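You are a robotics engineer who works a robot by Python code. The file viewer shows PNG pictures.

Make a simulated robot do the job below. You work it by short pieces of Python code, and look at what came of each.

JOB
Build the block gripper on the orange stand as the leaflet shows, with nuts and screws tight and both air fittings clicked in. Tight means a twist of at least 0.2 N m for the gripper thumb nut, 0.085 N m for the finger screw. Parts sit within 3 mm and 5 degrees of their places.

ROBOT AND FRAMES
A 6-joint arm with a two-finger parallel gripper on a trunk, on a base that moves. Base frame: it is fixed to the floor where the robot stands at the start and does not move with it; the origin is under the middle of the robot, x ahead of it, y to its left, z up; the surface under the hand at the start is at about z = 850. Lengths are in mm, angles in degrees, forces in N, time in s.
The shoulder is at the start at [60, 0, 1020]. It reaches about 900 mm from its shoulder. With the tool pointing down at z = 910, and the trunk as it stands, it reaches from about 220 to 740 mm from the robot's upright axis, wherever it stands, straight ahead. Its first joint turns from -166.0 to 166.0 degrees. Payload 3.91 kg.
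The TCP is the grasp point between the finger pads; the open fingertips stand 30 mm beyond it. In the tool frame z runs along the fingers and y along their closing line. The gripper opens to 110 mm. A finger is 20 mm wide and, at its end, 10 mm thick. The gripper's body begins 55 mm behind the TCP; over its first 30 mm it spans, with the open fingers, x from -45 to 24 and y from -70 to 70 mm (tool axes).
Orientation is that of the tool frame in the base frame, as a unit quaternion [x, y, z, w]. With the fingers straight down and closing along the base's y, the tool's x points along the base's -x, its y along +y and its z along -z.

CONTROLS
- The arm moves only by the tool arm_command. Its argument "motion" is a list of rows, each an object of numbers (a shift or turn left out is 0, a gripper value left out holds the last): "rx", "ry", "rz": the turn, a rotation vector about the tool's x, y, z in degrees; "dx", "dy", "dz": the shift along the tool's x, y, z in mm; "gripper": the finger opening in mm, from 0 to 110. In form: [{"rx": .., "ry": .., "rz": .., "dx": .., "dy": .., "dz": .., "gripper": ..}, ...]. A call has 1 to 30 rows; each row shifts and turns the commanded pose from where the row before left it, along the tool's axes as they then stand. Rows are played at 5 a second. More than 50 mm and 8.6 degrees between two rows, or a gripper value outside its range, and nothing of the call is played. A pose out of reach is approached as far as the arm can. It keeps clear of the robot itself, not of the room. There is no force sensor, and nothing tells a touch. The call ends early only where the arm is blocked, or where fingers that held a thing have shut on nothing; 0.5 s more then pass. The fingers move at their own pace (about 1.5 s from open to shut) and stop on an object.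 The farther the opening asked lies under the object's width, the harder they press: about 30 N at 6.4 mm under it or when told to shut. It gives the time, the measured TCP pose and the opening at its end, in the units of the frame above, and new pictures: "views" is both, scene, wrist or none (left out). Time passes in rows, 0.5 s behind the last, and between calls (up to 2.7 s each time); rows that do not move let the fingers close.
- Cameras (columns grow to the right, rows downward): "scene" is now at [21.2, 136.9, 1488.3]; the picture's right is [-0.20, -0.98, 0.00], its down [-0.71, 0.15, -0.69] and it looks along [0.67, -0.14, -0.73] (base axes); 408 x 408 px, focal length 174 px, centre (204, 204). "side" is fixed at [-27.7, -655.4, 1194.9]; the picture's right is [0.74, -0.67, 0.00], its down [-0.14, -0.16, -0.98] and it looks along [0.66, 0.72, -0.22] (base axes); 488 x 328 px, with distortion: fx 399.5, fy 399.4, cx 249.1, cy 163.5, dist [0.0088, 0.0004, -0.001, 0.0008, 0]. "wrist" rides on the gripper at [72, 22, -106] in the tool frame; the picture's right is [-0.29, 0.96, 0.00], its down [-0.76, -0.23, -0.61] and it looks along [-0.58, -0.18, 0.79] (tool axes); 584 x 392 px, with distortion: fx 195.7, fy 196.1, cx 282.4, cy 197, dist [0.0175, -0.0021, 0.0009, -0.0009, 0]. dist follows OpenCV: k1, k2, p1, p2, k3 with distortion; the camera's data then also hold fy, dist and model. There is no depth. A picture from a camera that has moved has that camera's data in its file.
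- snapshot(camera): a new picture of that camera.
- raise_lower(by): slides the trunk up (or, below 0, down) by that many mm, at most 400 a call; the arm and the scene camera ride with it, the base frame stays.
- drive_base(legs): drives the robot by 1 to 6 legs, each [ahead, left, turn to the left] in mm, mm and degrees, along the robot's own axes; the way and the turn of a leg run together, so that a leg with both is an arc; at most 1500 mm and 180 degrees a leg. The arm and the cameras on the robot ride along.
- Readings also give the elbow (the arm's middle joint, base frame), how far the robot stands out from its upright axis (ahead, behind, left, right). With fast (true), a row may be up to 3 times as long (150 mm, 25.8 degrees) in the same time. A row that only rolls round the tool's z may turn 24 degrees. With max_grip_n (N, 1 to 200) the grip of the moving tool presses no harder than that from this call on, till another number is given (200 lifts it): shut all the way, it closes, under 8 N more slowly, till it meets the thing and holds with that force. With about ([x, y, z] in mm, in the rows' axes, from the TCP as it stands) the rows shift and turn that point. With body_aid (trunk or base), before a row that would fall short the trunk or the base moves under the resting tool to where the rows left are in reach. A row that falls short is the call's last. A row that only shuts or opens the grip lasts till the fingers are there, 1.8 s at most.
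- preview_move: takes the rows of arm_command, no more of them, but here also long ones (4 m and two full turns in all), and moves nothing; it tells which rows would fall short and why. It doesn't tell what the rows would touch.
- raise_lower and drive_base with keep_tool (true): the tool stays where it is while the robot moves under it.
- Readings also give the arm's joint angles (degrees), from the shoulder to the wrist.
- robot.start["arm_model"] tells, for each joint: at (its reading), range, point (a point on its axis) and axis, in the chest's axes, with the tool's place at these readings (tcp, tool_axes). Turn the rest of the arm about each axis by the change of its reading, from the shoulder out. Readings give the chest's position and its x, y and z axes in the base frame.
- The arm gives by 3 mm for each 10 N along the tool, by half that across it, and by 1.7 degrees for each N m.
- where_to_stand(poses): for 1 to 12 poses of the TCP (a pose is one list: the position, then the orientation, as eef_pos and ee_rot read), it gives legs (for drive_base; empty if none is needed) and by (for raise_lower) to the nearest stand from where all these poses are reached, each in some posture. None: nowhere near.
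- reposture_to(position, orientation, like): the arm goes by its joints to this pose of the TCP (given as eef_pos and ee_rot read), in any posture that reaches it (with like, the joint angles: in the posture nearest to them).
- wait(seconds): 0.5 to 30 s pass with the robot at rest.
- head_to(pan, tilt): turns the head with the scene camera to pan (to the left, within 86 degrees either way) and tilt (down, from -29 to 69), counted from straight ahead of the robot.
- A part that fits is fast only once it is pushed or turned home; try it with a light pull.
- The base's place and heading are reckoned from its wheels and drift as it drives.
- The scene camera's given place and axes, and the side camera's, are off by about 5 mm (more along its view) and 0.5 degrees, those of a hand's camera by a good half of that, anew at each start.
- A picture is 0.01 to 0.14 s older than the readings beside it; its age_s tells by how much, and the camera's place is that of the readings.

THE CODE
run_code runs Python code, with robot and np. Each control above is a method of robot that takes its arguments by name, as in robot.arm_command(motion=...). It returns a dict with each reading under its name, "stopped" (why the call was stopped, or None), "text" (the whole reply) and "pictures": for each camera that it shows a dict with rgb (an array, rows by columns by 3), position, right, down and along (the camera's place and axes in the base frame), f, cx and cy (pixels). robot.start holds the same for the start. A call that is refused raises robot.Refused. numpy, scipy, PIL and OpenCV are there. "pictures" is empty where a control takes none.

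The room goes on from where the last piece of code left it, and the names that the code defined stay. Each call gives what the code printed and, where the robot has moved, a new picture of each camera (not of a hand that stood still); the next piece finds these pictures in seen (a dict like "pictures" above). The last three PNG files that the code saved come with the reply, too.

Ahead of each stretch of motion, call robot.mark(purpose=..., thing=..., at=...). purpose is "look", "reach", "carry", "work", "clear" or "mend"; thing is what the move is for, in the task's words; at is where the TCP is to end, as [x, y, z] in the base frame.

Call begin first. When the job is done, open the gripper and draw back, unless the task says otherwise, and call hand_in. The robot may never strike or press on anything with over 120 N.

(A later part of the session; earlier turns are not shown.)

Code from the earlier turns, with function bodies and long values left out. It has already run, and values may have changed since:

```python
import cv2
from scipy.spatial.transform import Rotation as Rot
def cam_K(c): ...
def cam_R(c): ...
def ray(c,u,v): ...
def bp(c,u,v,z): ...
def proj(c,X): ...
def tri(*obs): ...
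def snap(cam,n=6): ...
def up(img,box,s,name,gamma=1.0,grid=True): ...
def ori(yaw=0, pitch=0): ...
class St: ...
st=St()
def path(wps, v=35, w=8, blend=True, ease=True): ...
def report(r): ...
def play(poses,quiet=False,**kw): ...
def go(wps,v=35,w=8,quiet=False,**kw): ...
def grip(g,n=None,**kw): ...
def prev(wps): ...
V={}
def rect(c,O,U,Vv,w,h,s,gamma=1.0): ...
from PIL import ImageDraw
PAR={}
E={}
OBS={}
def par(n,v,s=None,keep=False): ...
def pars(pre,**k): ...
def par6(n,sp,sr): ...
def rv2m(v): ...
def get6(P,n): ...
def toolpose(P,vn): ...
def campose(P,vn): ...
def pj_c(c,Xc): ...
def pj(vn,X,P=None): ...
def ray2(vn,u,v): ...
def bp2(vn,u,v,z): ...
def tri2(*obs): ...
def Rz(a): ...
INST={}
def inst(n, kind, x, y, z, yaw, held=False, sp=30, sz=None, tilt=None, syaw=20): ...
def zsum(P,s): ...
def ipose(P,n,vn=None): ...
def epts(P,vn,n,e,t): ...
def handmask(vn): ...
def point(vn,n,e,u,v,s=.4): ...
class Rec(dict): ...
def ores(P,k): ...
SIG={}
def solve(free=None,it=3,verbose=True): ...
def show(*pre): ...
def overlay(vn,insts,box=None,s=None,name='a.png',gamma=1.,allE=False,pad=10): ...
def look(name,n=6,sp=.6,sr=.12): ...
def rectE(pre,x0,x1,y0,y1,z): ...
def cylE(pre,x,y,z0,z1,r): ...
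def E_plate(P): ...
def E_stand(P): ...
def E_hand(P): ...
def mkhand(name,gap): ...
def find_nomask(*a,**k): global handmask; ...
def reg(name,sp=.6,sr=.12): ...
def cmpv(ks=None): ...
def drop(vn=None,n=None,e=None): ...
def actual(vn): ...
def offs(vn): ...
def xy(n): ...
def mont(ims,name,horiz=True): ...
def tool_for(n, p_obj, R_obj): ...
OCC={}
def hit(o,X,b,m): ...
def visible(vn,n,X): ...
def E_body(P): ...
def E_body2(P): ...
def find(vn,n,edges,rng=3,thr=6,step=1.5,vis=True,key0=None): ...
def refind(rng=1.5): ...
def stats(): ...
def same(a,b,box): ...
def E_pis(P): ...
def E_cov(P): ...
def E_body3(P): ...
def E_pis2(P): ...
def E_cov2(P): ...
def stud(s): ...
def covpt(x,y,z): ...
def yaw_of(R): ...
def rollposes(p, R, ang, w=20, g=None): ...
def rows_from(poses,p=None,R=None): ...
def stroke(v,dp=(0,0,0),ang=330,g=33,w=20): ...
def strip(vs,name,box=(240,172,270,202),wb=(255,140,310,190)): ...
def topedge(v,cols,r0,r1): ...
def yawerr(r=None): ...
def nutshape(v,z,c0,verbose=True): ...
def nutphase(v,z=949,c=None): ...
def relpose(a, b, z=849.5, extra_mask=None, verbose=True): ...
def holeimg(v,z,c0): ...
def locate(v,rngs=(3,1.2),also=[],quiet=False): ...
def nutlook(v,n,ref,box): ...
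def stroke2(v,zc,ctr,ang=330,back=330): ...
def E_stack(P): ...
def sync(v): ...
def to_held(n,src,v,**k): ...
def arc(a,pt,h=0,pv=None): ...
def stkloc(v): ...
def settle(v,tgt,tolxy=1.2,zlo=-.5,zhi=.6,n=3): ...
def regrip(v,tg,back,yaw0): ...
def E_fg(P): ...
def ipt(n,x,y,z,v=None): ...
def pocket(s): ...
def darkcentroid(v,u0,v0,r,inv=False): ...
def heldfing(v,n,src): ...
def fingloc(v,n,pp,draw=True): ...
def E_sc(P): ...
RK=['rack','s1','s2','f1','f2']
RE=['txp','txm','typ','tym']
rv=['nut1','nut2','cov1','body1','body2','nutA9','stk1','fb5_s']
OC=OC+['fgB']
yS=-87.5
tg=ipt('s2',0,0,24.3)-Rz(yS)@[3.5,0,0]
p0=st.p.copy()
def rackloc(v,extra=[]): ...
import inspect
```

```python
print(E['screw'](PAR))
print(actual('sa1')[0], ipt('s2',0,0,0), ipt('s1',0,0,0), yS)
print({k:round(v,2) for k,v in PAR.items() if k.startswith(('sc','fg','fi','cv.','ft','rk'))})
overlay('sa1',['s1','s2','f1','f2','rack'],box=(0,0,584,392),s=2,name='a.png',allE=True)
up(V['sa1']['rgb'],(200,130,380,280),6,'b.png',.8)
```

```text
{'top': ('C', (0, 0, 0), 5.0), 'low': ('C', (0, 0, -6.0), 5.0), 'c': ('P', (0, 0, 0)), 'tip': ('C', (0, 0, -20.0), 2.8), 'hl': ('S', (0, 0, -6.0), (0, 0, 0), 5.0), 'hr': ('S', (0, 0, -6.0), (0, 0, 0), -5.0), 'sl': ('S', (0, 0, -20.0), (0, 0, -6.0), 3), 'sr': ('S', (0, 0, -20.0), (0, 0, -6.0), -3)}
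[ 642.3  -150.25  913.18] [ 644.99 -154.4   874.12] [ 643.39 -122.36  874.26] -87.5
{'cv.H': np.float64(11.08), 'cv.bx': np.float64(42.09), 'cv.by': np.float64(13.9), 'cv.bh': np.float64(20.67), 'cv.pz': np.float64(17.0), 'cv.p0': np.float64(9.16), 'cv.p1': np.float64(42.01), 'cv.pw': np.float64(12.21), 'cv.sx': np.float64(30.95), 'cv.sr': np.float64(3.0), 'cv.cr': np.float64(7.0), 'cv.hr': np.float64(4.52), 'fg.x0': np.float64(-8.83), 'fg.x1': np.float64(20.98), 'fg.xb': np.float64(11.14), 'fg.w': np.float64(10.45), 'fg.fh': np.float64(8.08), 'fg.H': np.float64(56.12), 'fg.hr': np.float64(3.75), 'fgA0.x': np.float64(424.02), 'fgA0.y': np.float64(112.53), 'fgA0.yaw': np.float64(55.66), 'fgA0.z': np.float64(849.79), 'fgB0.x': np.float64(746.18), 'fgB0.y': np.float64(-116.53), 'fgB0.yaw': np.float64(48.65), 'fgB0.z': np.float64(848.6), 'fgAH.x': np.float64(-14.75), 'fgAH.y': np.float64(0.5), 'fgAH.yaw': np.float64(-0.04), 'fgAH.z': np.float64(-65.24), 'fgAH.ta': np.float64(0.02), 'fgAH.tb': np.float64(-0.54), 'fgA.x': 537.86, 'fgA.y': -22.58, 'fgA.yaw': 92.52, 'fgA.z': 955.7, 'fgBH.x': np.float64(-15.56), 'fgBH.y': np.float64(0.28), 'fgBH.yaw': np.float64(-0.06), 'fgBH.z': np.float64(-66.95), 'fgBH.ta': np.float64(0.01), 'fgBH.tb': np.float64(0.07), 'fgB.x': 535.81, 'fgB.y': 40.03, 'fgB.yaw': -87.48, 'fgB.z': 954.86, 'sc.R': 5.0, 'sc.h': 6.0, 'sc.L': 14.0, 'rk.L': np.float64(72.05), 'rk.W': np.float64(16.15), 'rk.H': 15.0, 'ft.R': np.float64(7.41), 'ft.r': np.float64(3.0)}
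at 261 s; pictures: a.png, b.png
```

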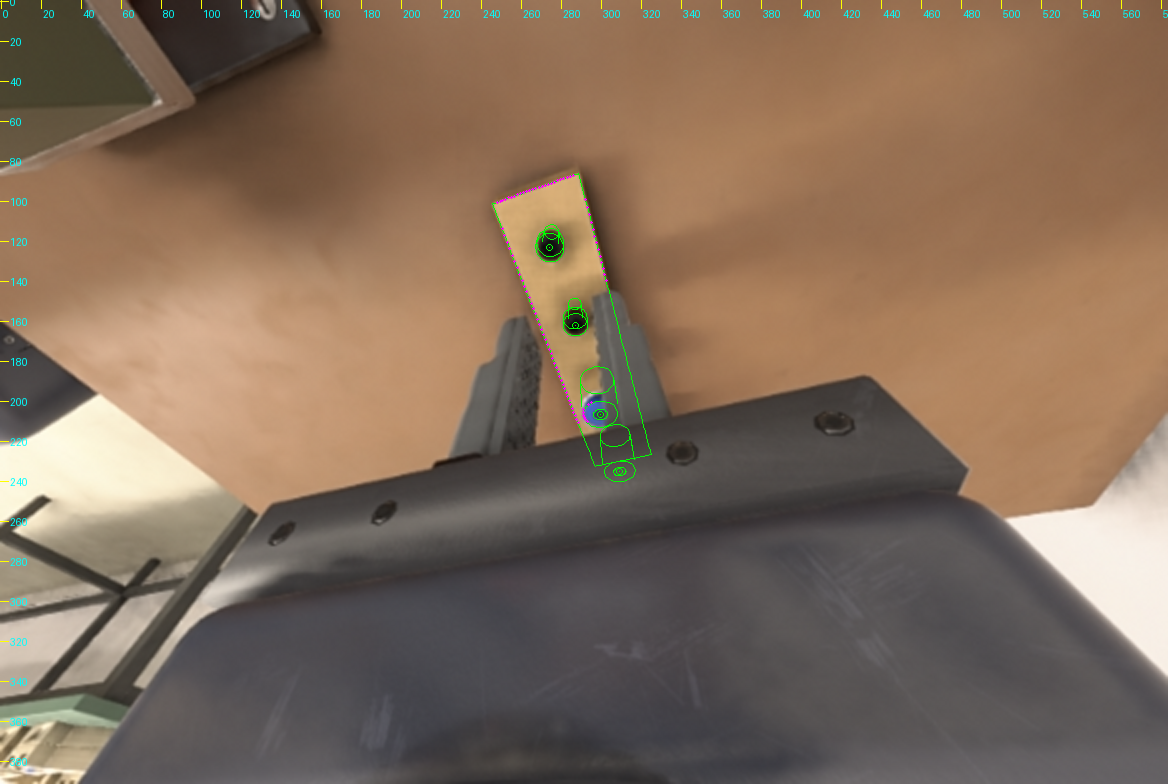

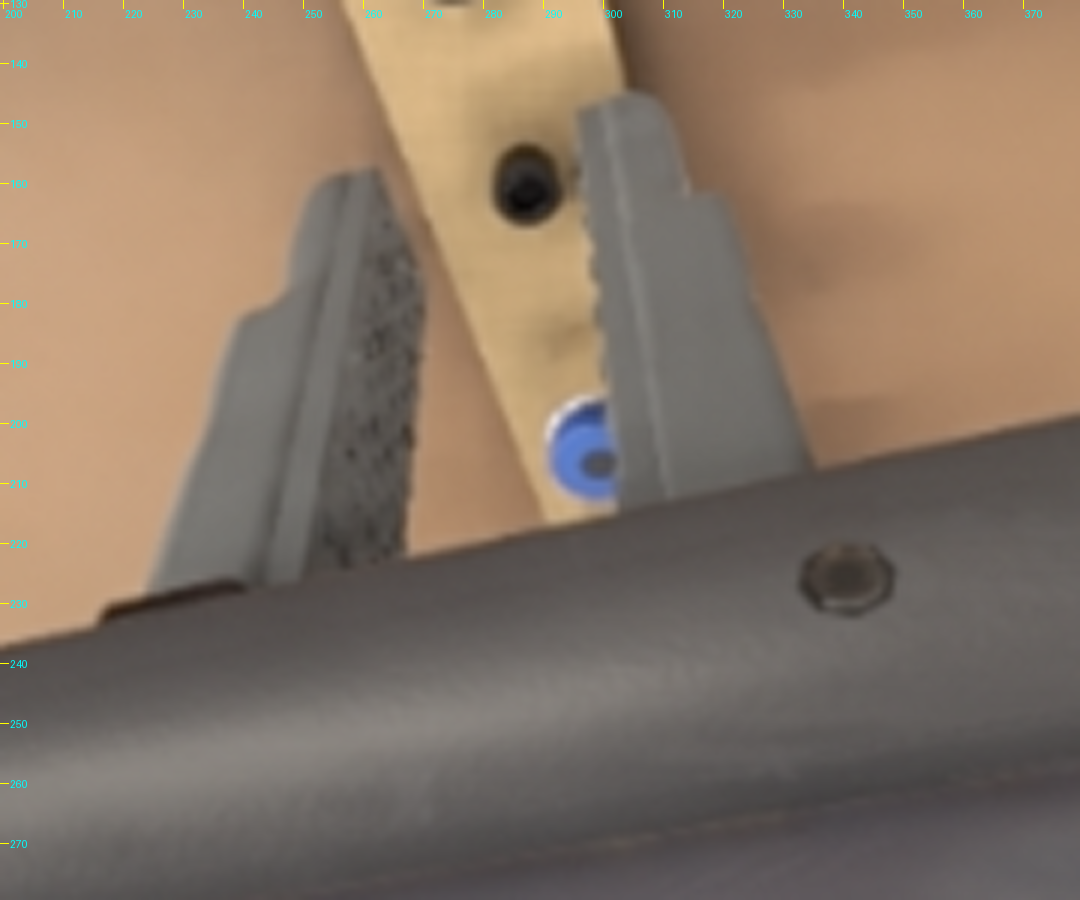

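```python
tg=ipt('s2',0,0,24.3)-Rz(yS)@[3.5,0,0]
sync('sa1'); e=tg-st.p; print(e)
q=tg.copy(); q[:2]=st.p[:2]+e[:2]*.8
go([(q,ori(yS))],v=8)
rackloc('sa2'); print(actual('sa2')[0]-tg, Rot.from_matrix(actual('sa2')[1]@ori(yS).as_matrix().T).as_rotvec(degrees=True))
mont([overlay('sa2',['s2'],box=(240,110,340,200),s=7,name=None,allE=True,gamma=.8),overlay('sa2_s',['s2'],s=12,name=None,allE=True,gamma=.8,pad=22)],'a.png')
```

```text
[  2.54  -0.66 -14.77]
t 262.1 pos [648.0, -150.9, 898.1] err [ 3.67 -0.12 -0.32] rot err [ 0.33 -0.15  0.09] gap 23.5 J [11.8, 37.1, 0.0, 89.2, 0.3, 53.5, 75.4]  
sa2 eef-cmd [ 3.67 -0.12 -0.32] cam-cmd [ 2.52 -1.35  1.78] rot [ 0.19 -0.16  0.06] fit [-0.01  1.11  1.59  0.    0.01  0.09]
[ 2.01 -0.12  3.37] [ 0.2  -0.15  0.15]
at 262 s; pictures: scene, wrist, side, a.png
```

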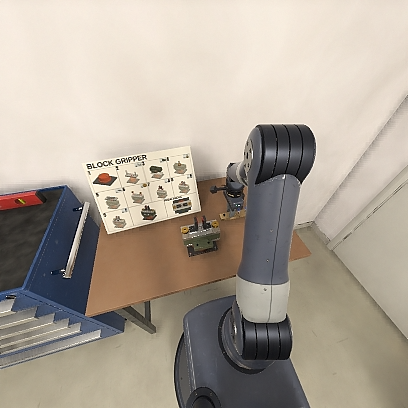

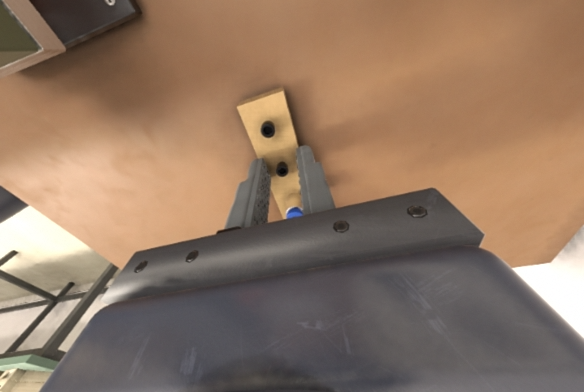

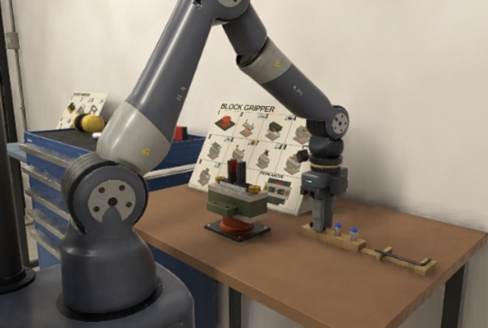

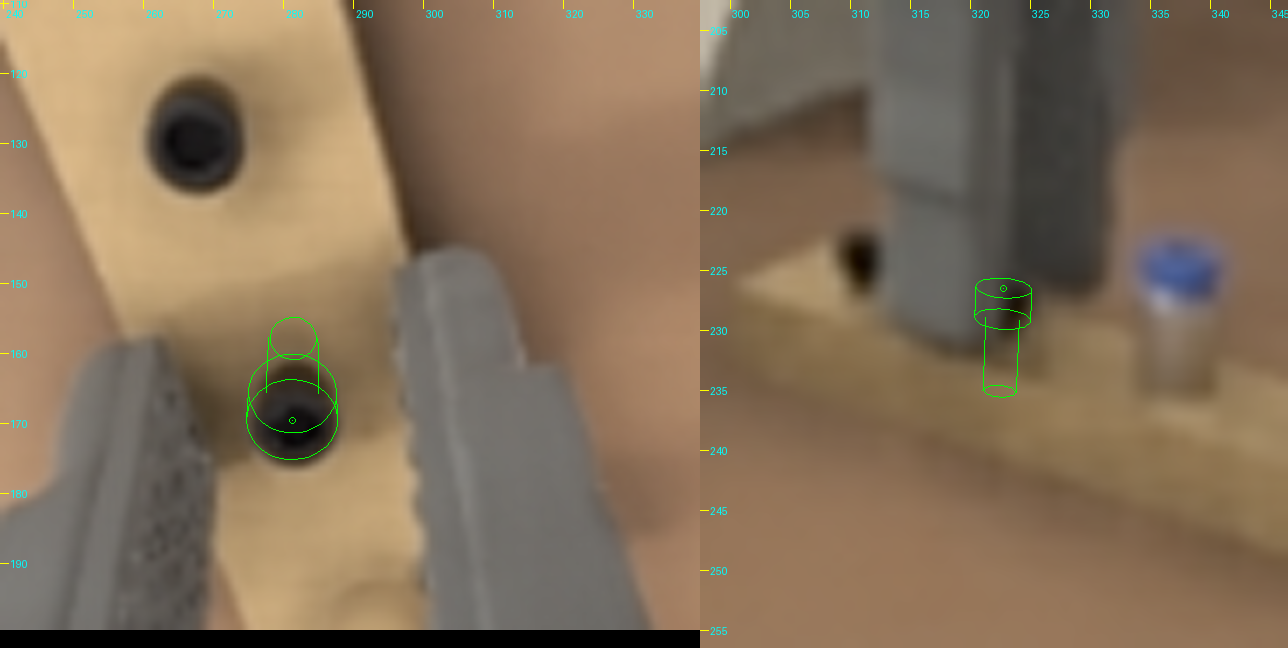

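```python
print([k for k in OBS if k[1] in('s1','s2')], RE)
def silh(v,n):
    X=np.vstack([epts(PAR,v,n,e,np.linspace(0,1,60)) for e in('top','low')]);h=cv2.convexHull(pj(v,X).astype(np.float32));m=cv2.moments(h);return np.array([m['m10'],m['m01']])/m['m00']
overlay('sa2',['s1','s2','rack','f1'],box=(220,75,340,230),s=6,name='a.png',allE=True,gamma=.8)
print({k:round(SIG[k],2) for k in SIG if k.startswith('v_sa2')})
```

```text
[('nut1', 's1', 'c', 0), ('nutA9', 's1', 'c', 0), ('nut1', 's2', 'c', 0), ('cov1', 's2', 'c', 0), ('nutA9', 's2', 'c', 0), ('fb5_s', 's1', 'c', 0), ('fb5_s', 's2', 'c', 0)] ['txp', 'txm', 'typ', 'tym']
{'v_sa2.a': np.float64(0.12), 'v_sa2.b': np.float64(0.12), 'v_sa2.c': np.float64(0.11), 'v_sa2.x': np.float64(0.14), 'v_sa2.y': np.float64(0.16), 'v_sa2.z': np.float64(0.36)}
at 262 s; pictures: a.png
```

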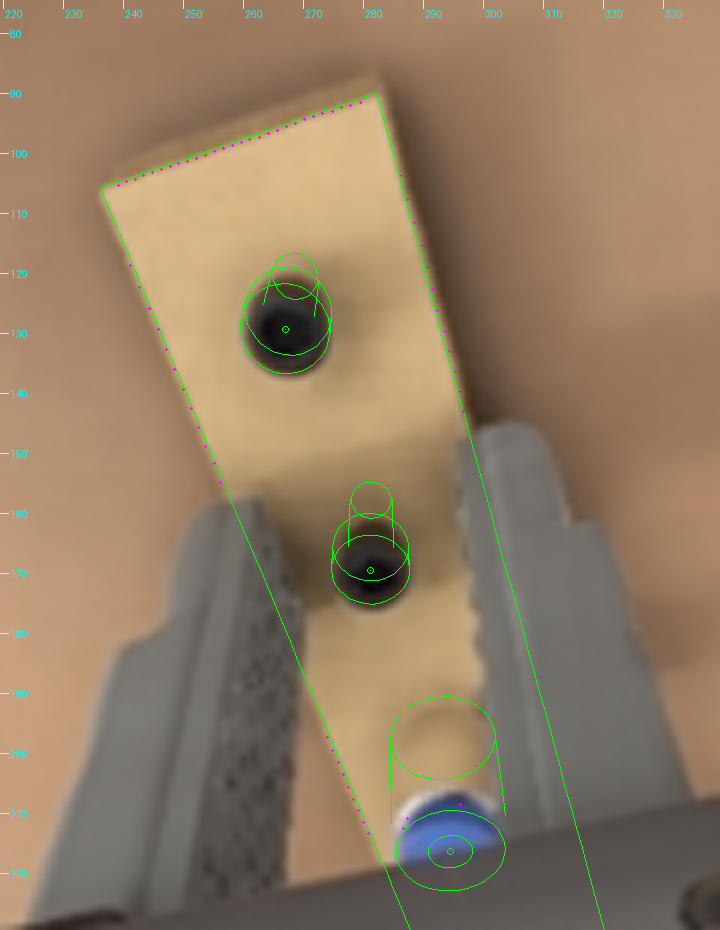

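```python
print([n for n in INST if n.startswith('hand')], {k:round(v,2) for k,v in PAR.items() if k.startswith(('hd','hand'))})
for n in INST:
    if n.startswith('hand'): print(n,INST[n], list(E[INST[n]['kind']](PAR).items())[:14]); break
def tips(v,gap=None,box=None,s=16,name='a.png',extra=[],gamma=.8):
    base=V[v].get('posename',v);p,R=actual(base);g=(gap or V[base]['gap'])/2;L=[]
    for sg in(1,-1):
        L.append(pj(v,np.array([[10,sg*g,10],[10,sg*g,30],[-10,sg*g,30],[-10,sg*g,10],[-10,sg*g,30],[-10,sg*(g+10),30],[10,sg*(g+10),30],[10,sg*g,30]])@R.T+p))
    a=np.vstack(L);box=box or [int(x) for x in(a[:,0].min()-12,a[:,1].min()-10,a[:,0].max()+12,a[:,1].max()+12)]
    im=overlay(v,extra,box,s,None,gamma,True) if extra else up(V[v]['rgb'],box,s,None,gamma);d=ImageDraw.Draw(im)
    for q in L: d.line([tuple(x) for x in (q-box[:2]+.5)*s],fill=(255,255,0))
    if name: im.save(name)
    return im
tips('sa2_s',extra=['s1','s2','f1','rack'],s=20)
```

```text
['hand', 'hand74', 'hand55'] {'hand.x': np.float64(-0.0), 'hand.y': np.float64(-0.0), 'hand.yaw': np.float64(-0.0), 'hand.z': np.float64(-0.0), 'hd.w': np.float64(9.78), 'hd.tip': np.float64(29.98), 'hd.g': np.float64(0.58), 'hand74.x': np.float64(-0.0), 'hand74.y': np.float64(-0.0), 'hand74.yaw': np.float64(-0.0), 'hand74.z': np.float64(0.0), 'hand55.x': 0.0, 'hand55.y': 0.0, 'hand55.yaw': 0.0, 'hand55.z': 0.0}
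hand {'kind': 'hand', 'held': True, 'z': None, 'tilt': None} [('pt', ('L', (np.float64(-9.78025181878704), np.float64(55.47801718575545), np.float64(-29.984616919218283)), (np.float64(9.78025181878704), np.float64(55.47801718575545), np.float64(-29.984616919218283)))), ('pa', ('L', (np.float64(-9.78025181878704), np.float64(55.47801718575545), np.float64(-29.984616919218283)), (np.float64(-9.78025181878704), np.float64(55.47801718575545), 10))), ('pb', ('L', (np.float64(9.78025181878704), np.float64(55.47801718575545), np.float64(-29.984616919218283)), (np.float64(9.78025181878704), np.float64(55.47801718575545), 0))), ('po', ('L', (np.float64(-9.78025181878704), np.float64(65.47801718575545), np.float64(-29.984616919218283)), (np.float64(9.78025181878704), np.float64(65.47801718575545), np.float64(-29.984616919218283)))), ('mt', ('L', (np.float64(-9.78025181878704), np.float64(-55.47801718575545), np.float64(-29.984616919218283)), (np.float64(9.78025181878704), np.float64(-55.47801718575545), np.float64(-29.984616919218283)))), ('ma', ('L', (np.float64(-9.78025181878704), np.float64(-55.47801718575545), np.float64(-29.984616919218283)), (np.float64(-9.78025181878704), np.float64(-55.47801718575545), 10))), ('mb', ('L', (np.float64(9.78025181878704), np.float64(-55.47801718575545), np.float64(-29.984616919218283)), (np.float64(9.78025181878704), np.float64(-55.47801718575545), 0))), ('mo', ('L', (np.float64(-9.78025181878704), np.float64(-65.47801718575545), np.float64(-29.984616919218283)), (np.float64(9.78025181878704), np.float64(-65.47801718575545), np.float64(-29.984616919218283))))]
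at 262 s; pictures: a.png
```

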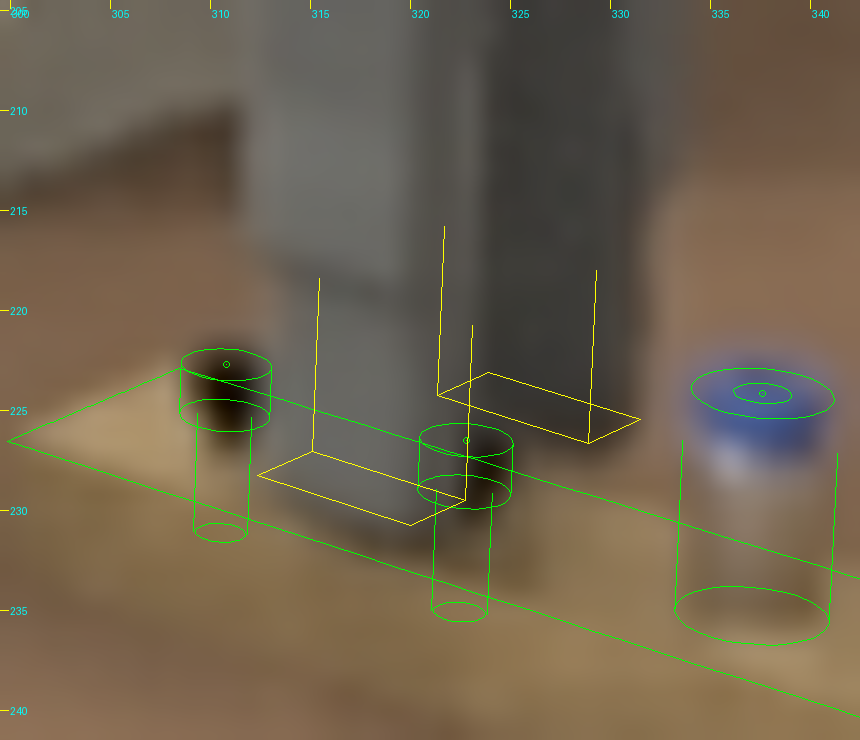

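```python
play([(st.p+[-1.2,0,-1.2],st.R,16)])
rackloc('sa3'); print(actual('sa3')[0]-tg)
mont([tips('sa3',box=[240,110,340,200],s=7,name=None,extra=['s1','s2']),tips('sa3_s',extra=['s1','s2'],s=16,name=None)],'a.png')
```

```text
t 262.7 pos [646.6, -150.4, 897.6] err [3.47 0.38 0.38] rot err [ 0.33 -0.15  0.09] gap 16.0 J [11.8, 37.0, 0.0, 89.5, 0.3, 53.3, 75.5]  
sa3 eef-cmd [3.47 0.38 0.38] cam-cmd [3.04 0.24 2.07] rot [ 0.21 -0.13  0.2 ] fit [-0.83  0.13 -0.1   0.    0.02  0.02]
[0.5  0.5  0.78]
at 263 s; pictures: scene, wrist, side, a.png
```

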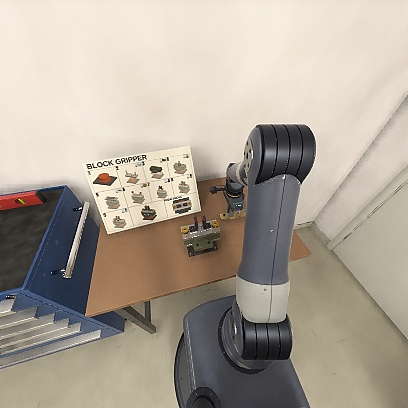

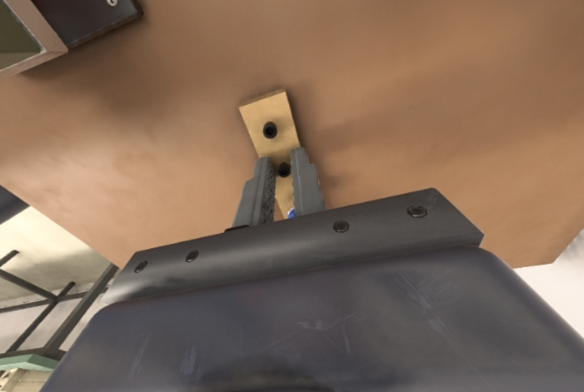

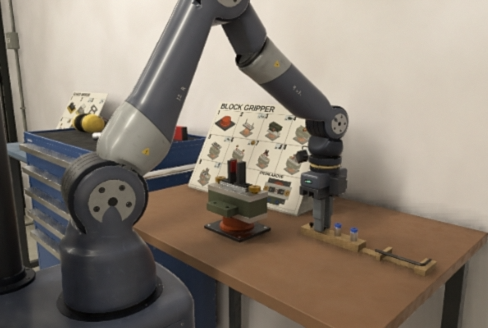

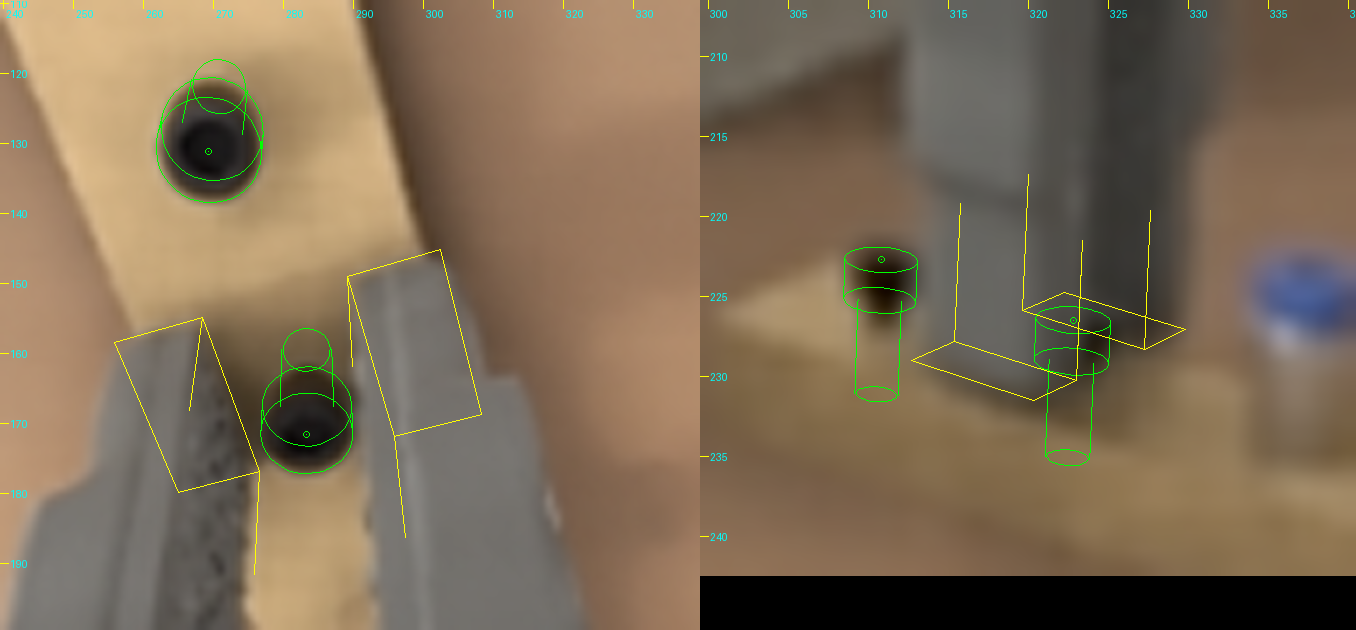

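```python
sync('sa3');st.R=ori(yS)
grip(0,30)
rackloc('sa4')
mont([tips('sa4',box=[240,110,340,200],s=7,name=None,extra=['s1','s2']),tips('sa4_s',extra=['s1','s2'],s=16,name=None)],'b.png')
print(st.last['finger_gap'])
if 6<st.last['finger_gap']<11.5:
    hL=ipt('fgB',0,0,PAR['fg.fh'])
    robot.mark(purpose='carry',thing='first finger screw',at=[535.6,43.5,998.])
    go([(st.p+[0,0,35],st.R)],v=10)
    RK.remove('s2');to_held('s2H','s2','sa4',sp=2,sz=1.5,tilt=6,syaw=.01)
    rackloc('sa5')
    mont([tips('sa5',box=[255,135,315,195],s=11,name=None,extra=['s2H']),tips('sa5_s',extra=['s2H'],s=16,name=None)],'a.png')
```

```text
t 263.8 pos [646.1, -150.9, 897.4] err [ 0.77 -0.5  -1.79] rot err [ 0.25 -0.24  0.09] gap 8.3 J [11.8, 37.0, 0.0, 89.6, 0.2, 53.2, 75.5]  
sa4 eef-cmd [ 0.77 -0.5  -1.79] cam-cmd [ 0.42 -0.69 -0.07] rot [ 0.18 -0.13  0.19] fit [-0.88  0.14 -0.13  0.    0.02  0.01]
8.3
t 265.1 pos [646.0, -149.6, 935.7] err [0.67 0.8  1.51] rot err [0.16 0.   0.25] gap 8.3 J [11.8, 33.3, 0.0, 88.0, 0.3, 58.6, 75.5]  
sa5 eef-cmd [0.67 0.8  1.51] cam-cmd [-1.17 -1.89  1.61] rot [ 0.12 -0.14  0.18] fit [-0.13  1.41 -0.22  0.06  0.01  0.01]
at 265 s; pictures: scene, wrist, side, b.png, a.png
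```

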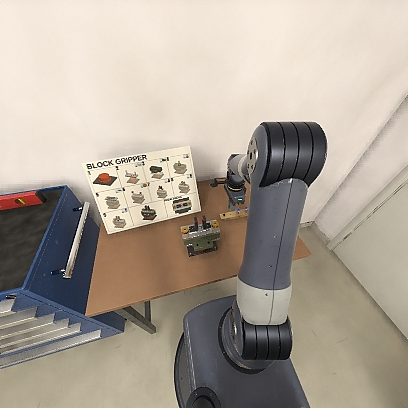

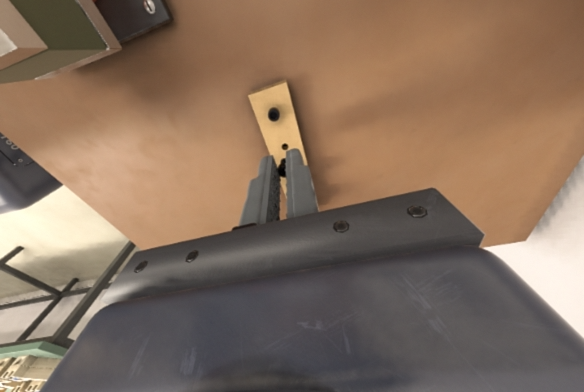

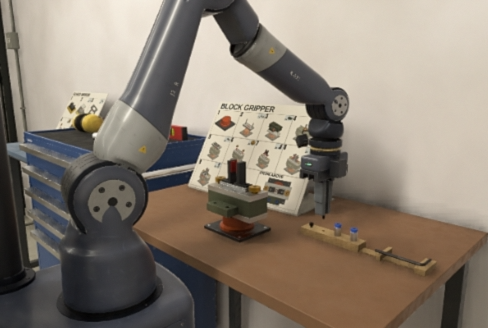

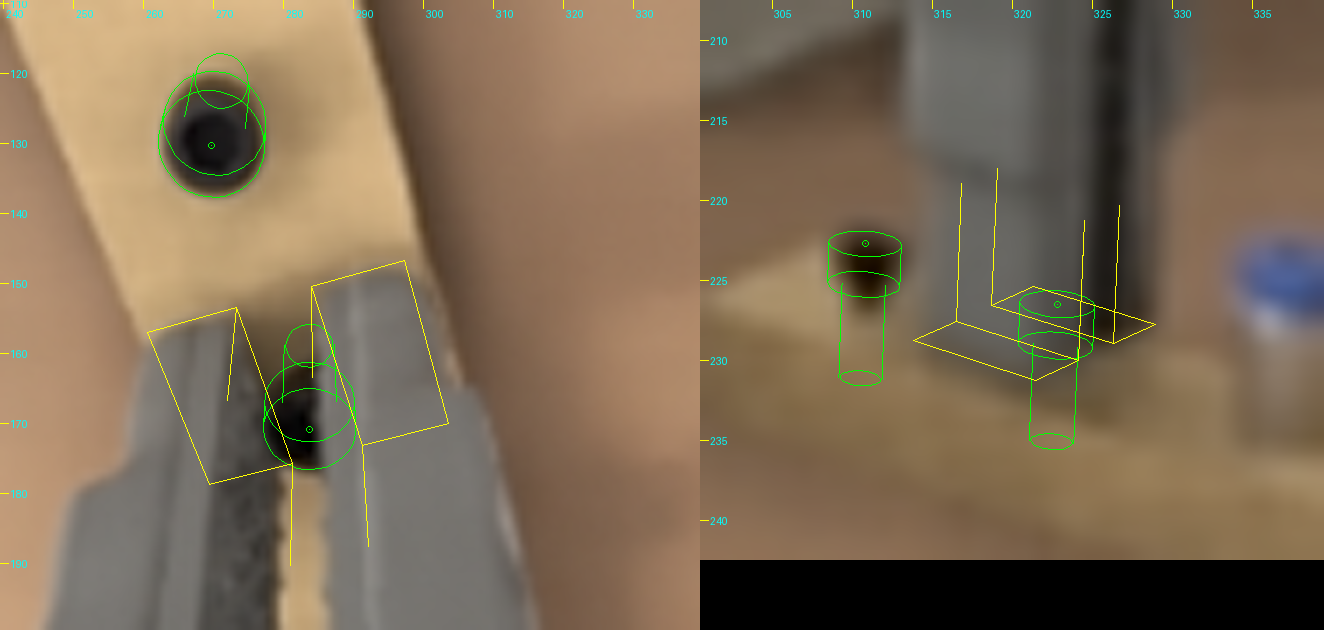

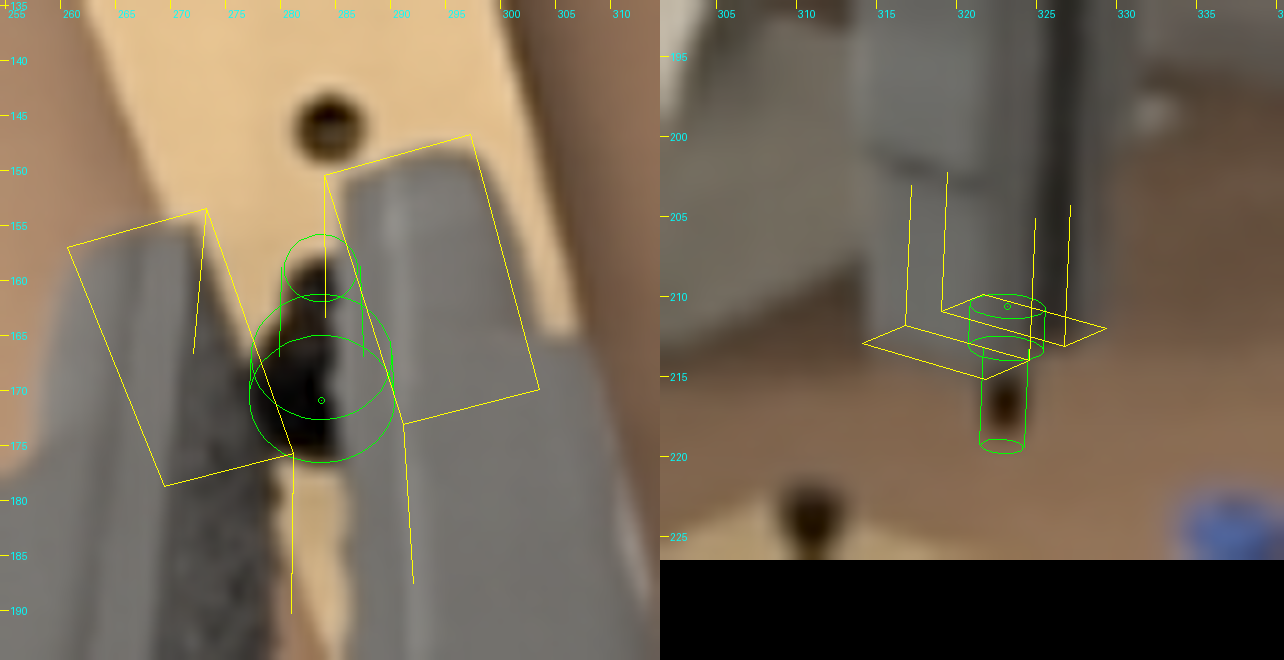

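```python
u=darkcentroid('sa5',284.5,146.3,6);print(u,bp2('sa5',*u,864.7),ipt('s2',0,0,0),ipose(PAR,'s2H'))
g=(V['sa5']['rgb']/255.)[...,0]
np.set_printoptions(linewidth=200)
print((g[141:152,279:291]*255).astype(int))
print((g[154:179,274:290]*255).astype(int))
print(np.linalg.norm(pj('sa5',np.array([[645-3,-154.4,864.7]]))-pj('sa5',np.array([[645+3,-154.4,864.7]]))))
print(V['sa5_s']['rgb'][212:223,319:329,0])
up(V['sa5']['rgb'],(268,138,300,182),24,'a.png',.55)
```

```text
(np.float64(285.177986474705), np.float64(147.29988081374816)) [ 645.4  -155.57  864.7 ] [ 644.99 -154.4   874.12] (array([  3.54,  -0.11, -24.86]), array([[ 0.05, -1.  , -0.  ],
       [ 1.  ,  0.05,  0.  ],
       [-0.  , -0.  ,  1.  ]]))
[[216 216 216 218 220 220 220 217 215 215 215 216]
 [216 216 215 220 220 216 215 216 217 217 216 216]
 [216 217 217 210 185 144 144 178 206 216 216 217]
 [217 216 204 153  98  57  58  95 151 202 216 215]
 [214 210 179  99  37  16  19  39  96 172 210 215]
 [212 206 161  79  42  40  46  56  88 160 209 216]
 [211 206 164  84  51  56  61  66  97 167 209 216]
 [211 210 184 118  63  55  59  75 126 191 211 207]
 [210 211 207 176 122 101  99 119 164 196 192 161]
 [211 211 213 210 199 192 182 174 164 151 133 124]
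 [210 210 211 213 214 211 192 145 119 111 108 116]]
[[213 212 212 211 209 208 209 209 210 210 206 183 125 103 101 106]
 [208 210 210 209 207 207 207 207 208 207 203 182 124 102 101 108]
 [200 206 207 206 204 203 204 205 207 207 204 179 123 103 102 108]
 [186 200 201 202 201 199 201 202 200 196 189 159 119 103 102 105]
 [163 192 198 200 201 201 200 184 153 118 102 105 110 103 101 102]
 [130 184 197 199 200 199 185 132  82  45  38  78 106 103 100 101]
 [110 176 198 200 200 196 164  87  38  21  21  63 104 103 100 100]
 [ 88 156 194 199 198 193 143  66  33  25  18  52 101 103 100 100]
 [ 74 132 188 198 199 192 131  57  33  28  25  58 101 102 100 100]
 [ 65 103 172 191 196 183 117  49  28  24  38  83 110 103  99  99]
 [ 63  83 139 180 180 136  70  32  26  22  36  80 110 103  99  99]
 [ 62  72 112 168 145  80  34  27  26  23  28  66 107 103  99  99]
 [ 56  59  90 139 102  45  23  26  29  29  27  58 104 102  99  99]
 [ 57  57  70  94  65  29  14  16  20  18  18  54 103 102  99  99]
 [ 61  57  51  50  34  18  11  11  10   9  22  63 103 103  99  99]
 [ 61  54  38  31  18   9   8   7   5   4  33  80 105 102  99 100]
 [ 56  52  38  30  13   5   4   3   3   2  30  79 105 102  98  99]
 [ 52  49  42  32  13   6   2   2   4   1  13  57 100 100  99  99]
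 [ 53  51  49  39  17   6   2   4   2   1   4  46  94 100  98  98]
 [ 56  54  53  43  24   9   3   5   2   1   4  43  91 100  98  97]
 [ 54  54  52  42  30  15   6   5   4   3   6  41  88 100  99  97]
 [ 43  46  48  39  34  25  26  17  11  11  15  40  81  98  99  97]
 [ 40  41  43  40  40  47  76  77  58  42  40  53  80  98  98  96]
 [ 44  37  43  44  43  65 126 153 131 111 105  99  94  99  97  96]
 [ 45  41  47  46  42  62 129 179 177 174 170 149 110  99  97  96]]
6.354469851231
[[ 87  87  83  75  66  61  41  37  47  66]
 [ 86  85  82  74  67  66  56  61  68  84]
 [ 86  84  81  72  65  70  82  95  97 103]
 [ 95  92  84  63  48  61  90 105 107 108]
 [102 102  95  58  27  49  94 108 110 111]
 [108 107 102  61  26  53  99 111 113 112]
 [110 111 106  77  51  73 108 114 115 115]
 [111 111 110 102  93 102 115 116 116 117]
 [112 112 114 115 115 115 116 116 116 116]
 [114 115 116 118 119 118 117 117 118 119]
 [117 117 118 120 120 119 119 119 119 119]]
at 265 s; pictures: a.png
```

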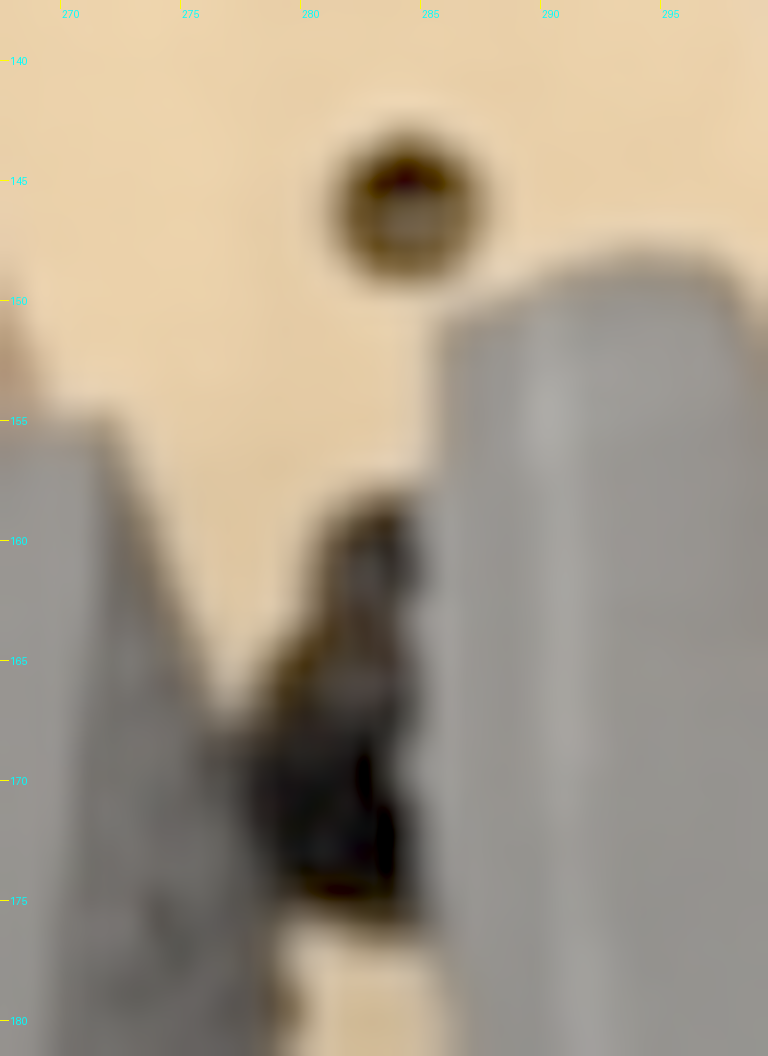

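```python
PAR['sc.L']=12.
for r in(1.5,1.): 
    find('sa5','s2H',['tip','top','low'],r,vis=False);print([(k,len(o['t'])) for k,o in OBS.items() if k[1]=='s2H'])
for k in [k for k in OBS if k[1]=='s2H']: OBS.pop(k)
PAR['s2H.x']=4.15;PAR['s2H.y']=0
im=tips('sa5',box=[268,148,300,182],s=20,name=None,extra=['s2H'],gamma=.6);im.save('b.png')
sync('sa5');st.R=ori(yS)
ppL=pocket(1)[0].copy();print(ppL,ipt('fgB',0,0,PAR['fg.fh']))
ZF=963.
def screwtcp(n,pp,tipz,yaw):
    ph=ipose(PAR,n)[0];return np.array([pp[0],pp[1],tipz+18])-Rz(yaw)@ph
hv=screwtcp('s2H',ppL,ZF+7,yS);print(hv)
go([([635,-115,1010],st.R),([595,20,1062],st.R),([550,52,1058],st.R),(hv+[0,3,18],st.R),(hv,st.R)],v=22)
def scloc(v,n,pp,fg,draw=True):
    d=fingloc(v,n,np.array([pp[0],pp[1],ZF+18]),draw=False)
    if draw: mont([tips(v,box=[255,125,315,190],s=11,name=None,extra=[n,fg],gamma=.6),tips(v+'_s',extra=[n],s=16,name=None,gamma=.7)],'a.png')
    return d
scloc('sa6','s2H',ppL,'fgB')
```

```text
[(('sa5', 's2H', 'tip', 0), 4), (('sa5', 's2H', 'low', 0), 3)]
[(('sa5', 's2H', 'tip', 0), 4)]
[535.67  39.95 954.79] [535.81  40.03 962.94]
[ 535.49   44.09 1012.86]
t 269.1 pos [537.0, 43.7, 1010.2] err [ 1.51 -0.39 -2.66] rot err [0.   0.   0.09] gap 8.3 J [-17.4, 12.8, 0.0, 101.5, 0.1, 65.6, 104.8]  
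sa6 eef-cmd [ 1.51 -0.39 -2.66] cam-cmd [ 0.2  -0.16 -2.01] rot [ 0.18 -0.04  0.1 ] fit [ 0.49 -0.45  0.08 -0.07 -0.01  0.09]
off [ 0.72 -0.56  5.06] [-0.07  0.06 -0.01]
at 269 s; pictures: scene, wrist, side, b.png, a.png
```

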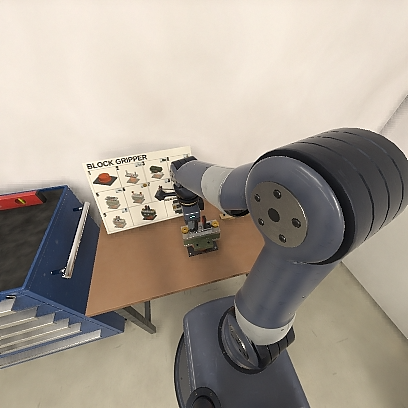

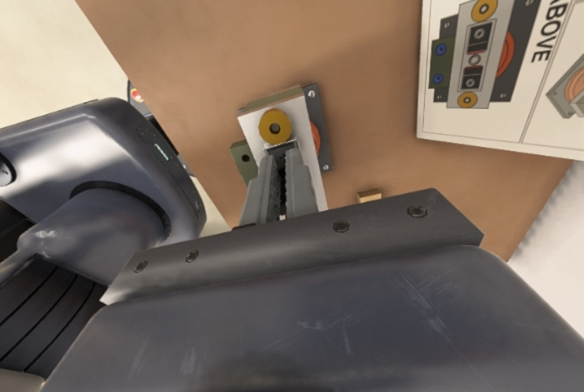

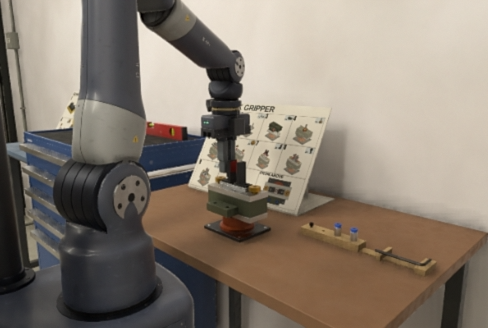

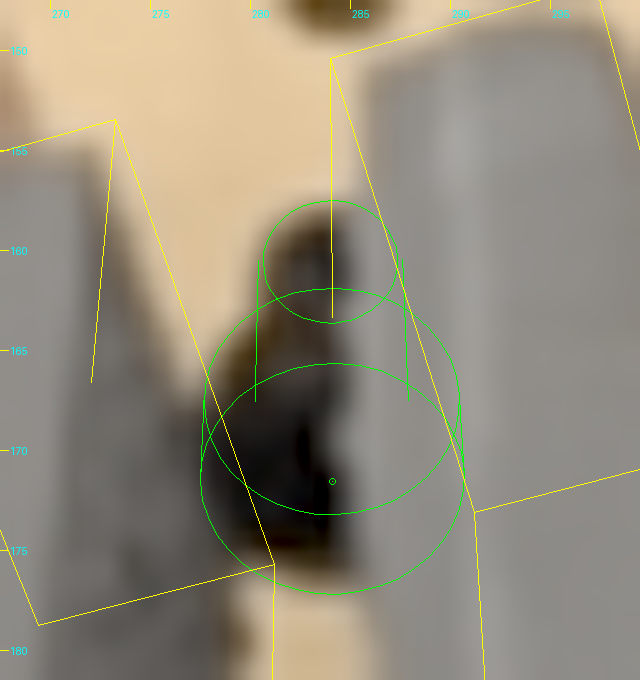

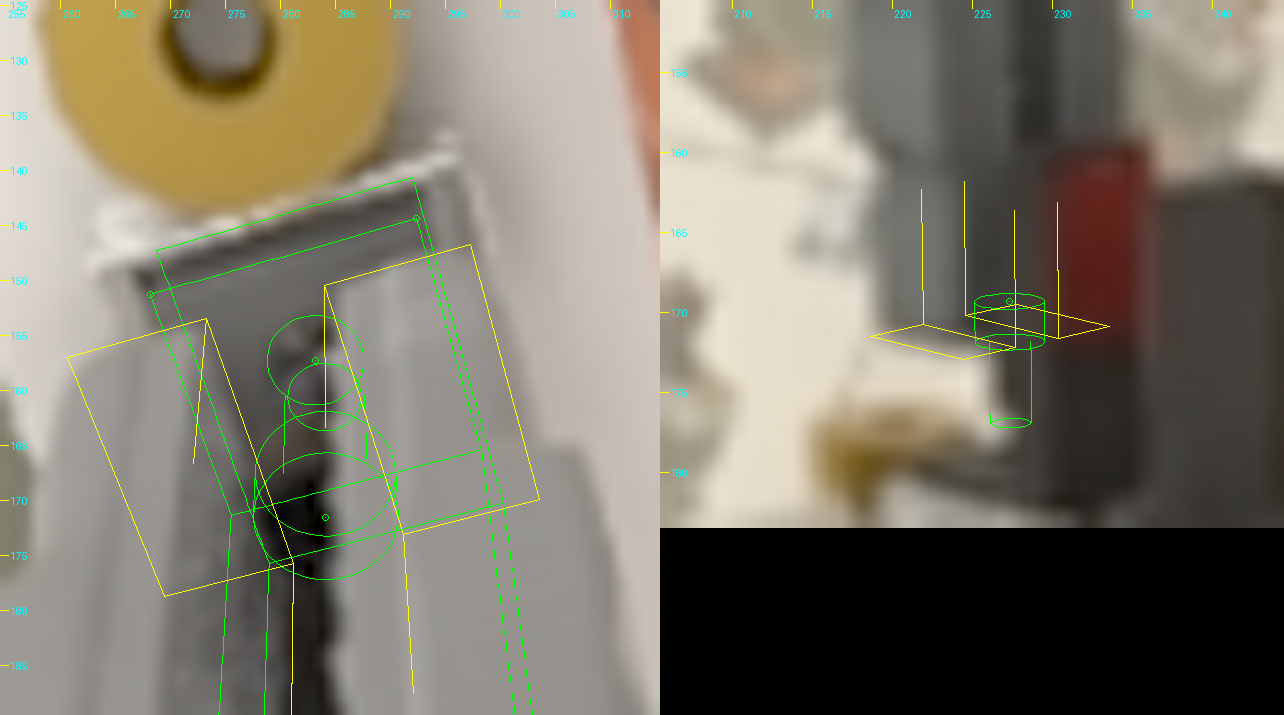

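```python
p0=st.p.copy()
play([(p0+[-.5,.4,-3],st.R,None),(p0+[-.5,.4,-6],st.R,None),(p0+[-.5,.4,-9],st.R,None)])
d=scloc('sa7','s2H',ppL,'fgB');print(offs('sa7'),offs('sa6'))
```

```text
t 269.9 pos [536.6, 43.9, 1003.2] err [ 1.61 -0.59 -0.66] rot err [ 0.   -0.16  0.09] gap 8.3 J [-17.5, 13.4, 0.0, 102.2, 0.1, 64.2, 104.9]  
sa7 eef-cmd [ 1.61 -0.59 -0.66] cam-cmd [ 0.3  -0.81 -0.39] rot [ 0.15 -0.1   0.1 ] fit [ 0.46  0.55 -0.24  0.06  0.06  0.11]
off [ 0.29  0.23 -2.65] [0.03 0.07 0.02]
[ 0.76 -0.26 -0.63] [ 0.69 -0.61 -1.93]
at 270 s; pictures: scene, wrist, side, a.png
```

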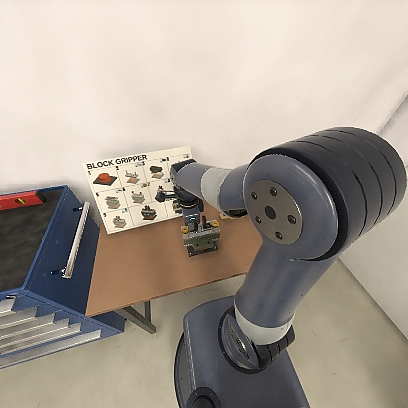

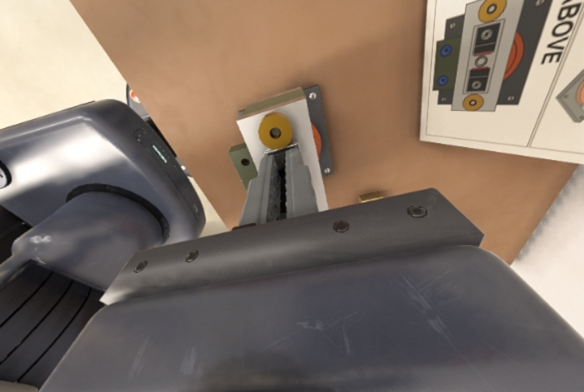

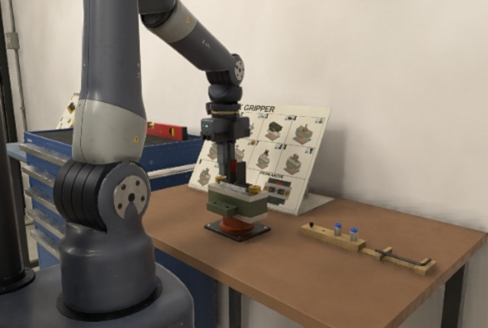

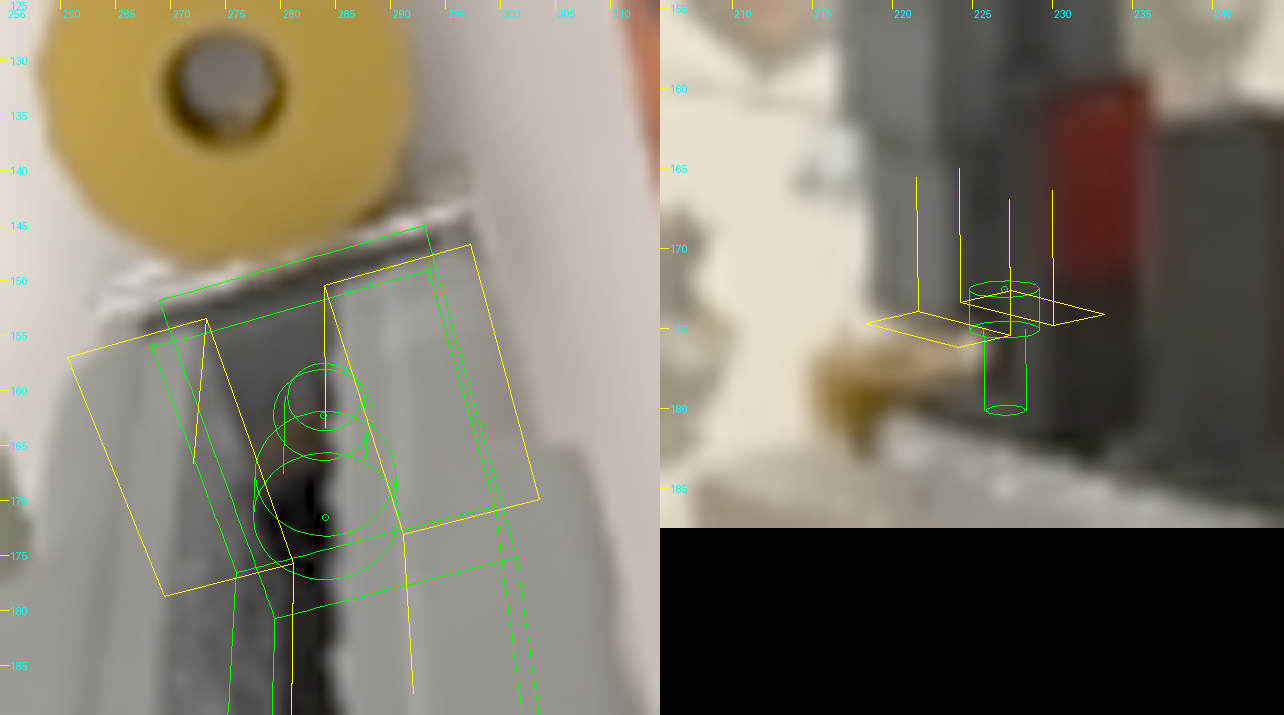

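```python
p0=st.p.copy()
play([(p0+[-.1,-.1,-3],st.R,None),(p0+[-.1,-.1,-5.5],st.R,None),(p0+[-.1,-.1,-7.5],st.R,None)])
d=scloc('sa8','s2H',ppL,'fgB');print(offs('sa8'))
mont([up(V[k]['rgb'],(268,148,300,190),12,None,.5) for k in('sa6','sa7','sa8')],'b.png')
```

```text
t 270.7 pos [536.9, 44.1, 996.2] err [ 2.01 -0.29 -0.16] rot err [ 0.   -0.16  0.09] gap 8.4 J [-17.4, 14.0, 0.0, 102.9, 0.0, 62.9, 104.9]  
sa8 eef-cmd [ 2.01 -0.29 -0.16] cam-cmd [ 1.85 -0.79  0.82] rot [ 0.11 -0.24  0.1 ] fit [-1.03 -0.27 -0.   -0.05  0.06  0.08]
off [ 0.31 -0.73 -8.69] [-0.12 -0.07 -0.01]
[ 0.82 -1.06  0.82]
at 271 s; pictures: scene, wrist, side, a.png, b.png
```

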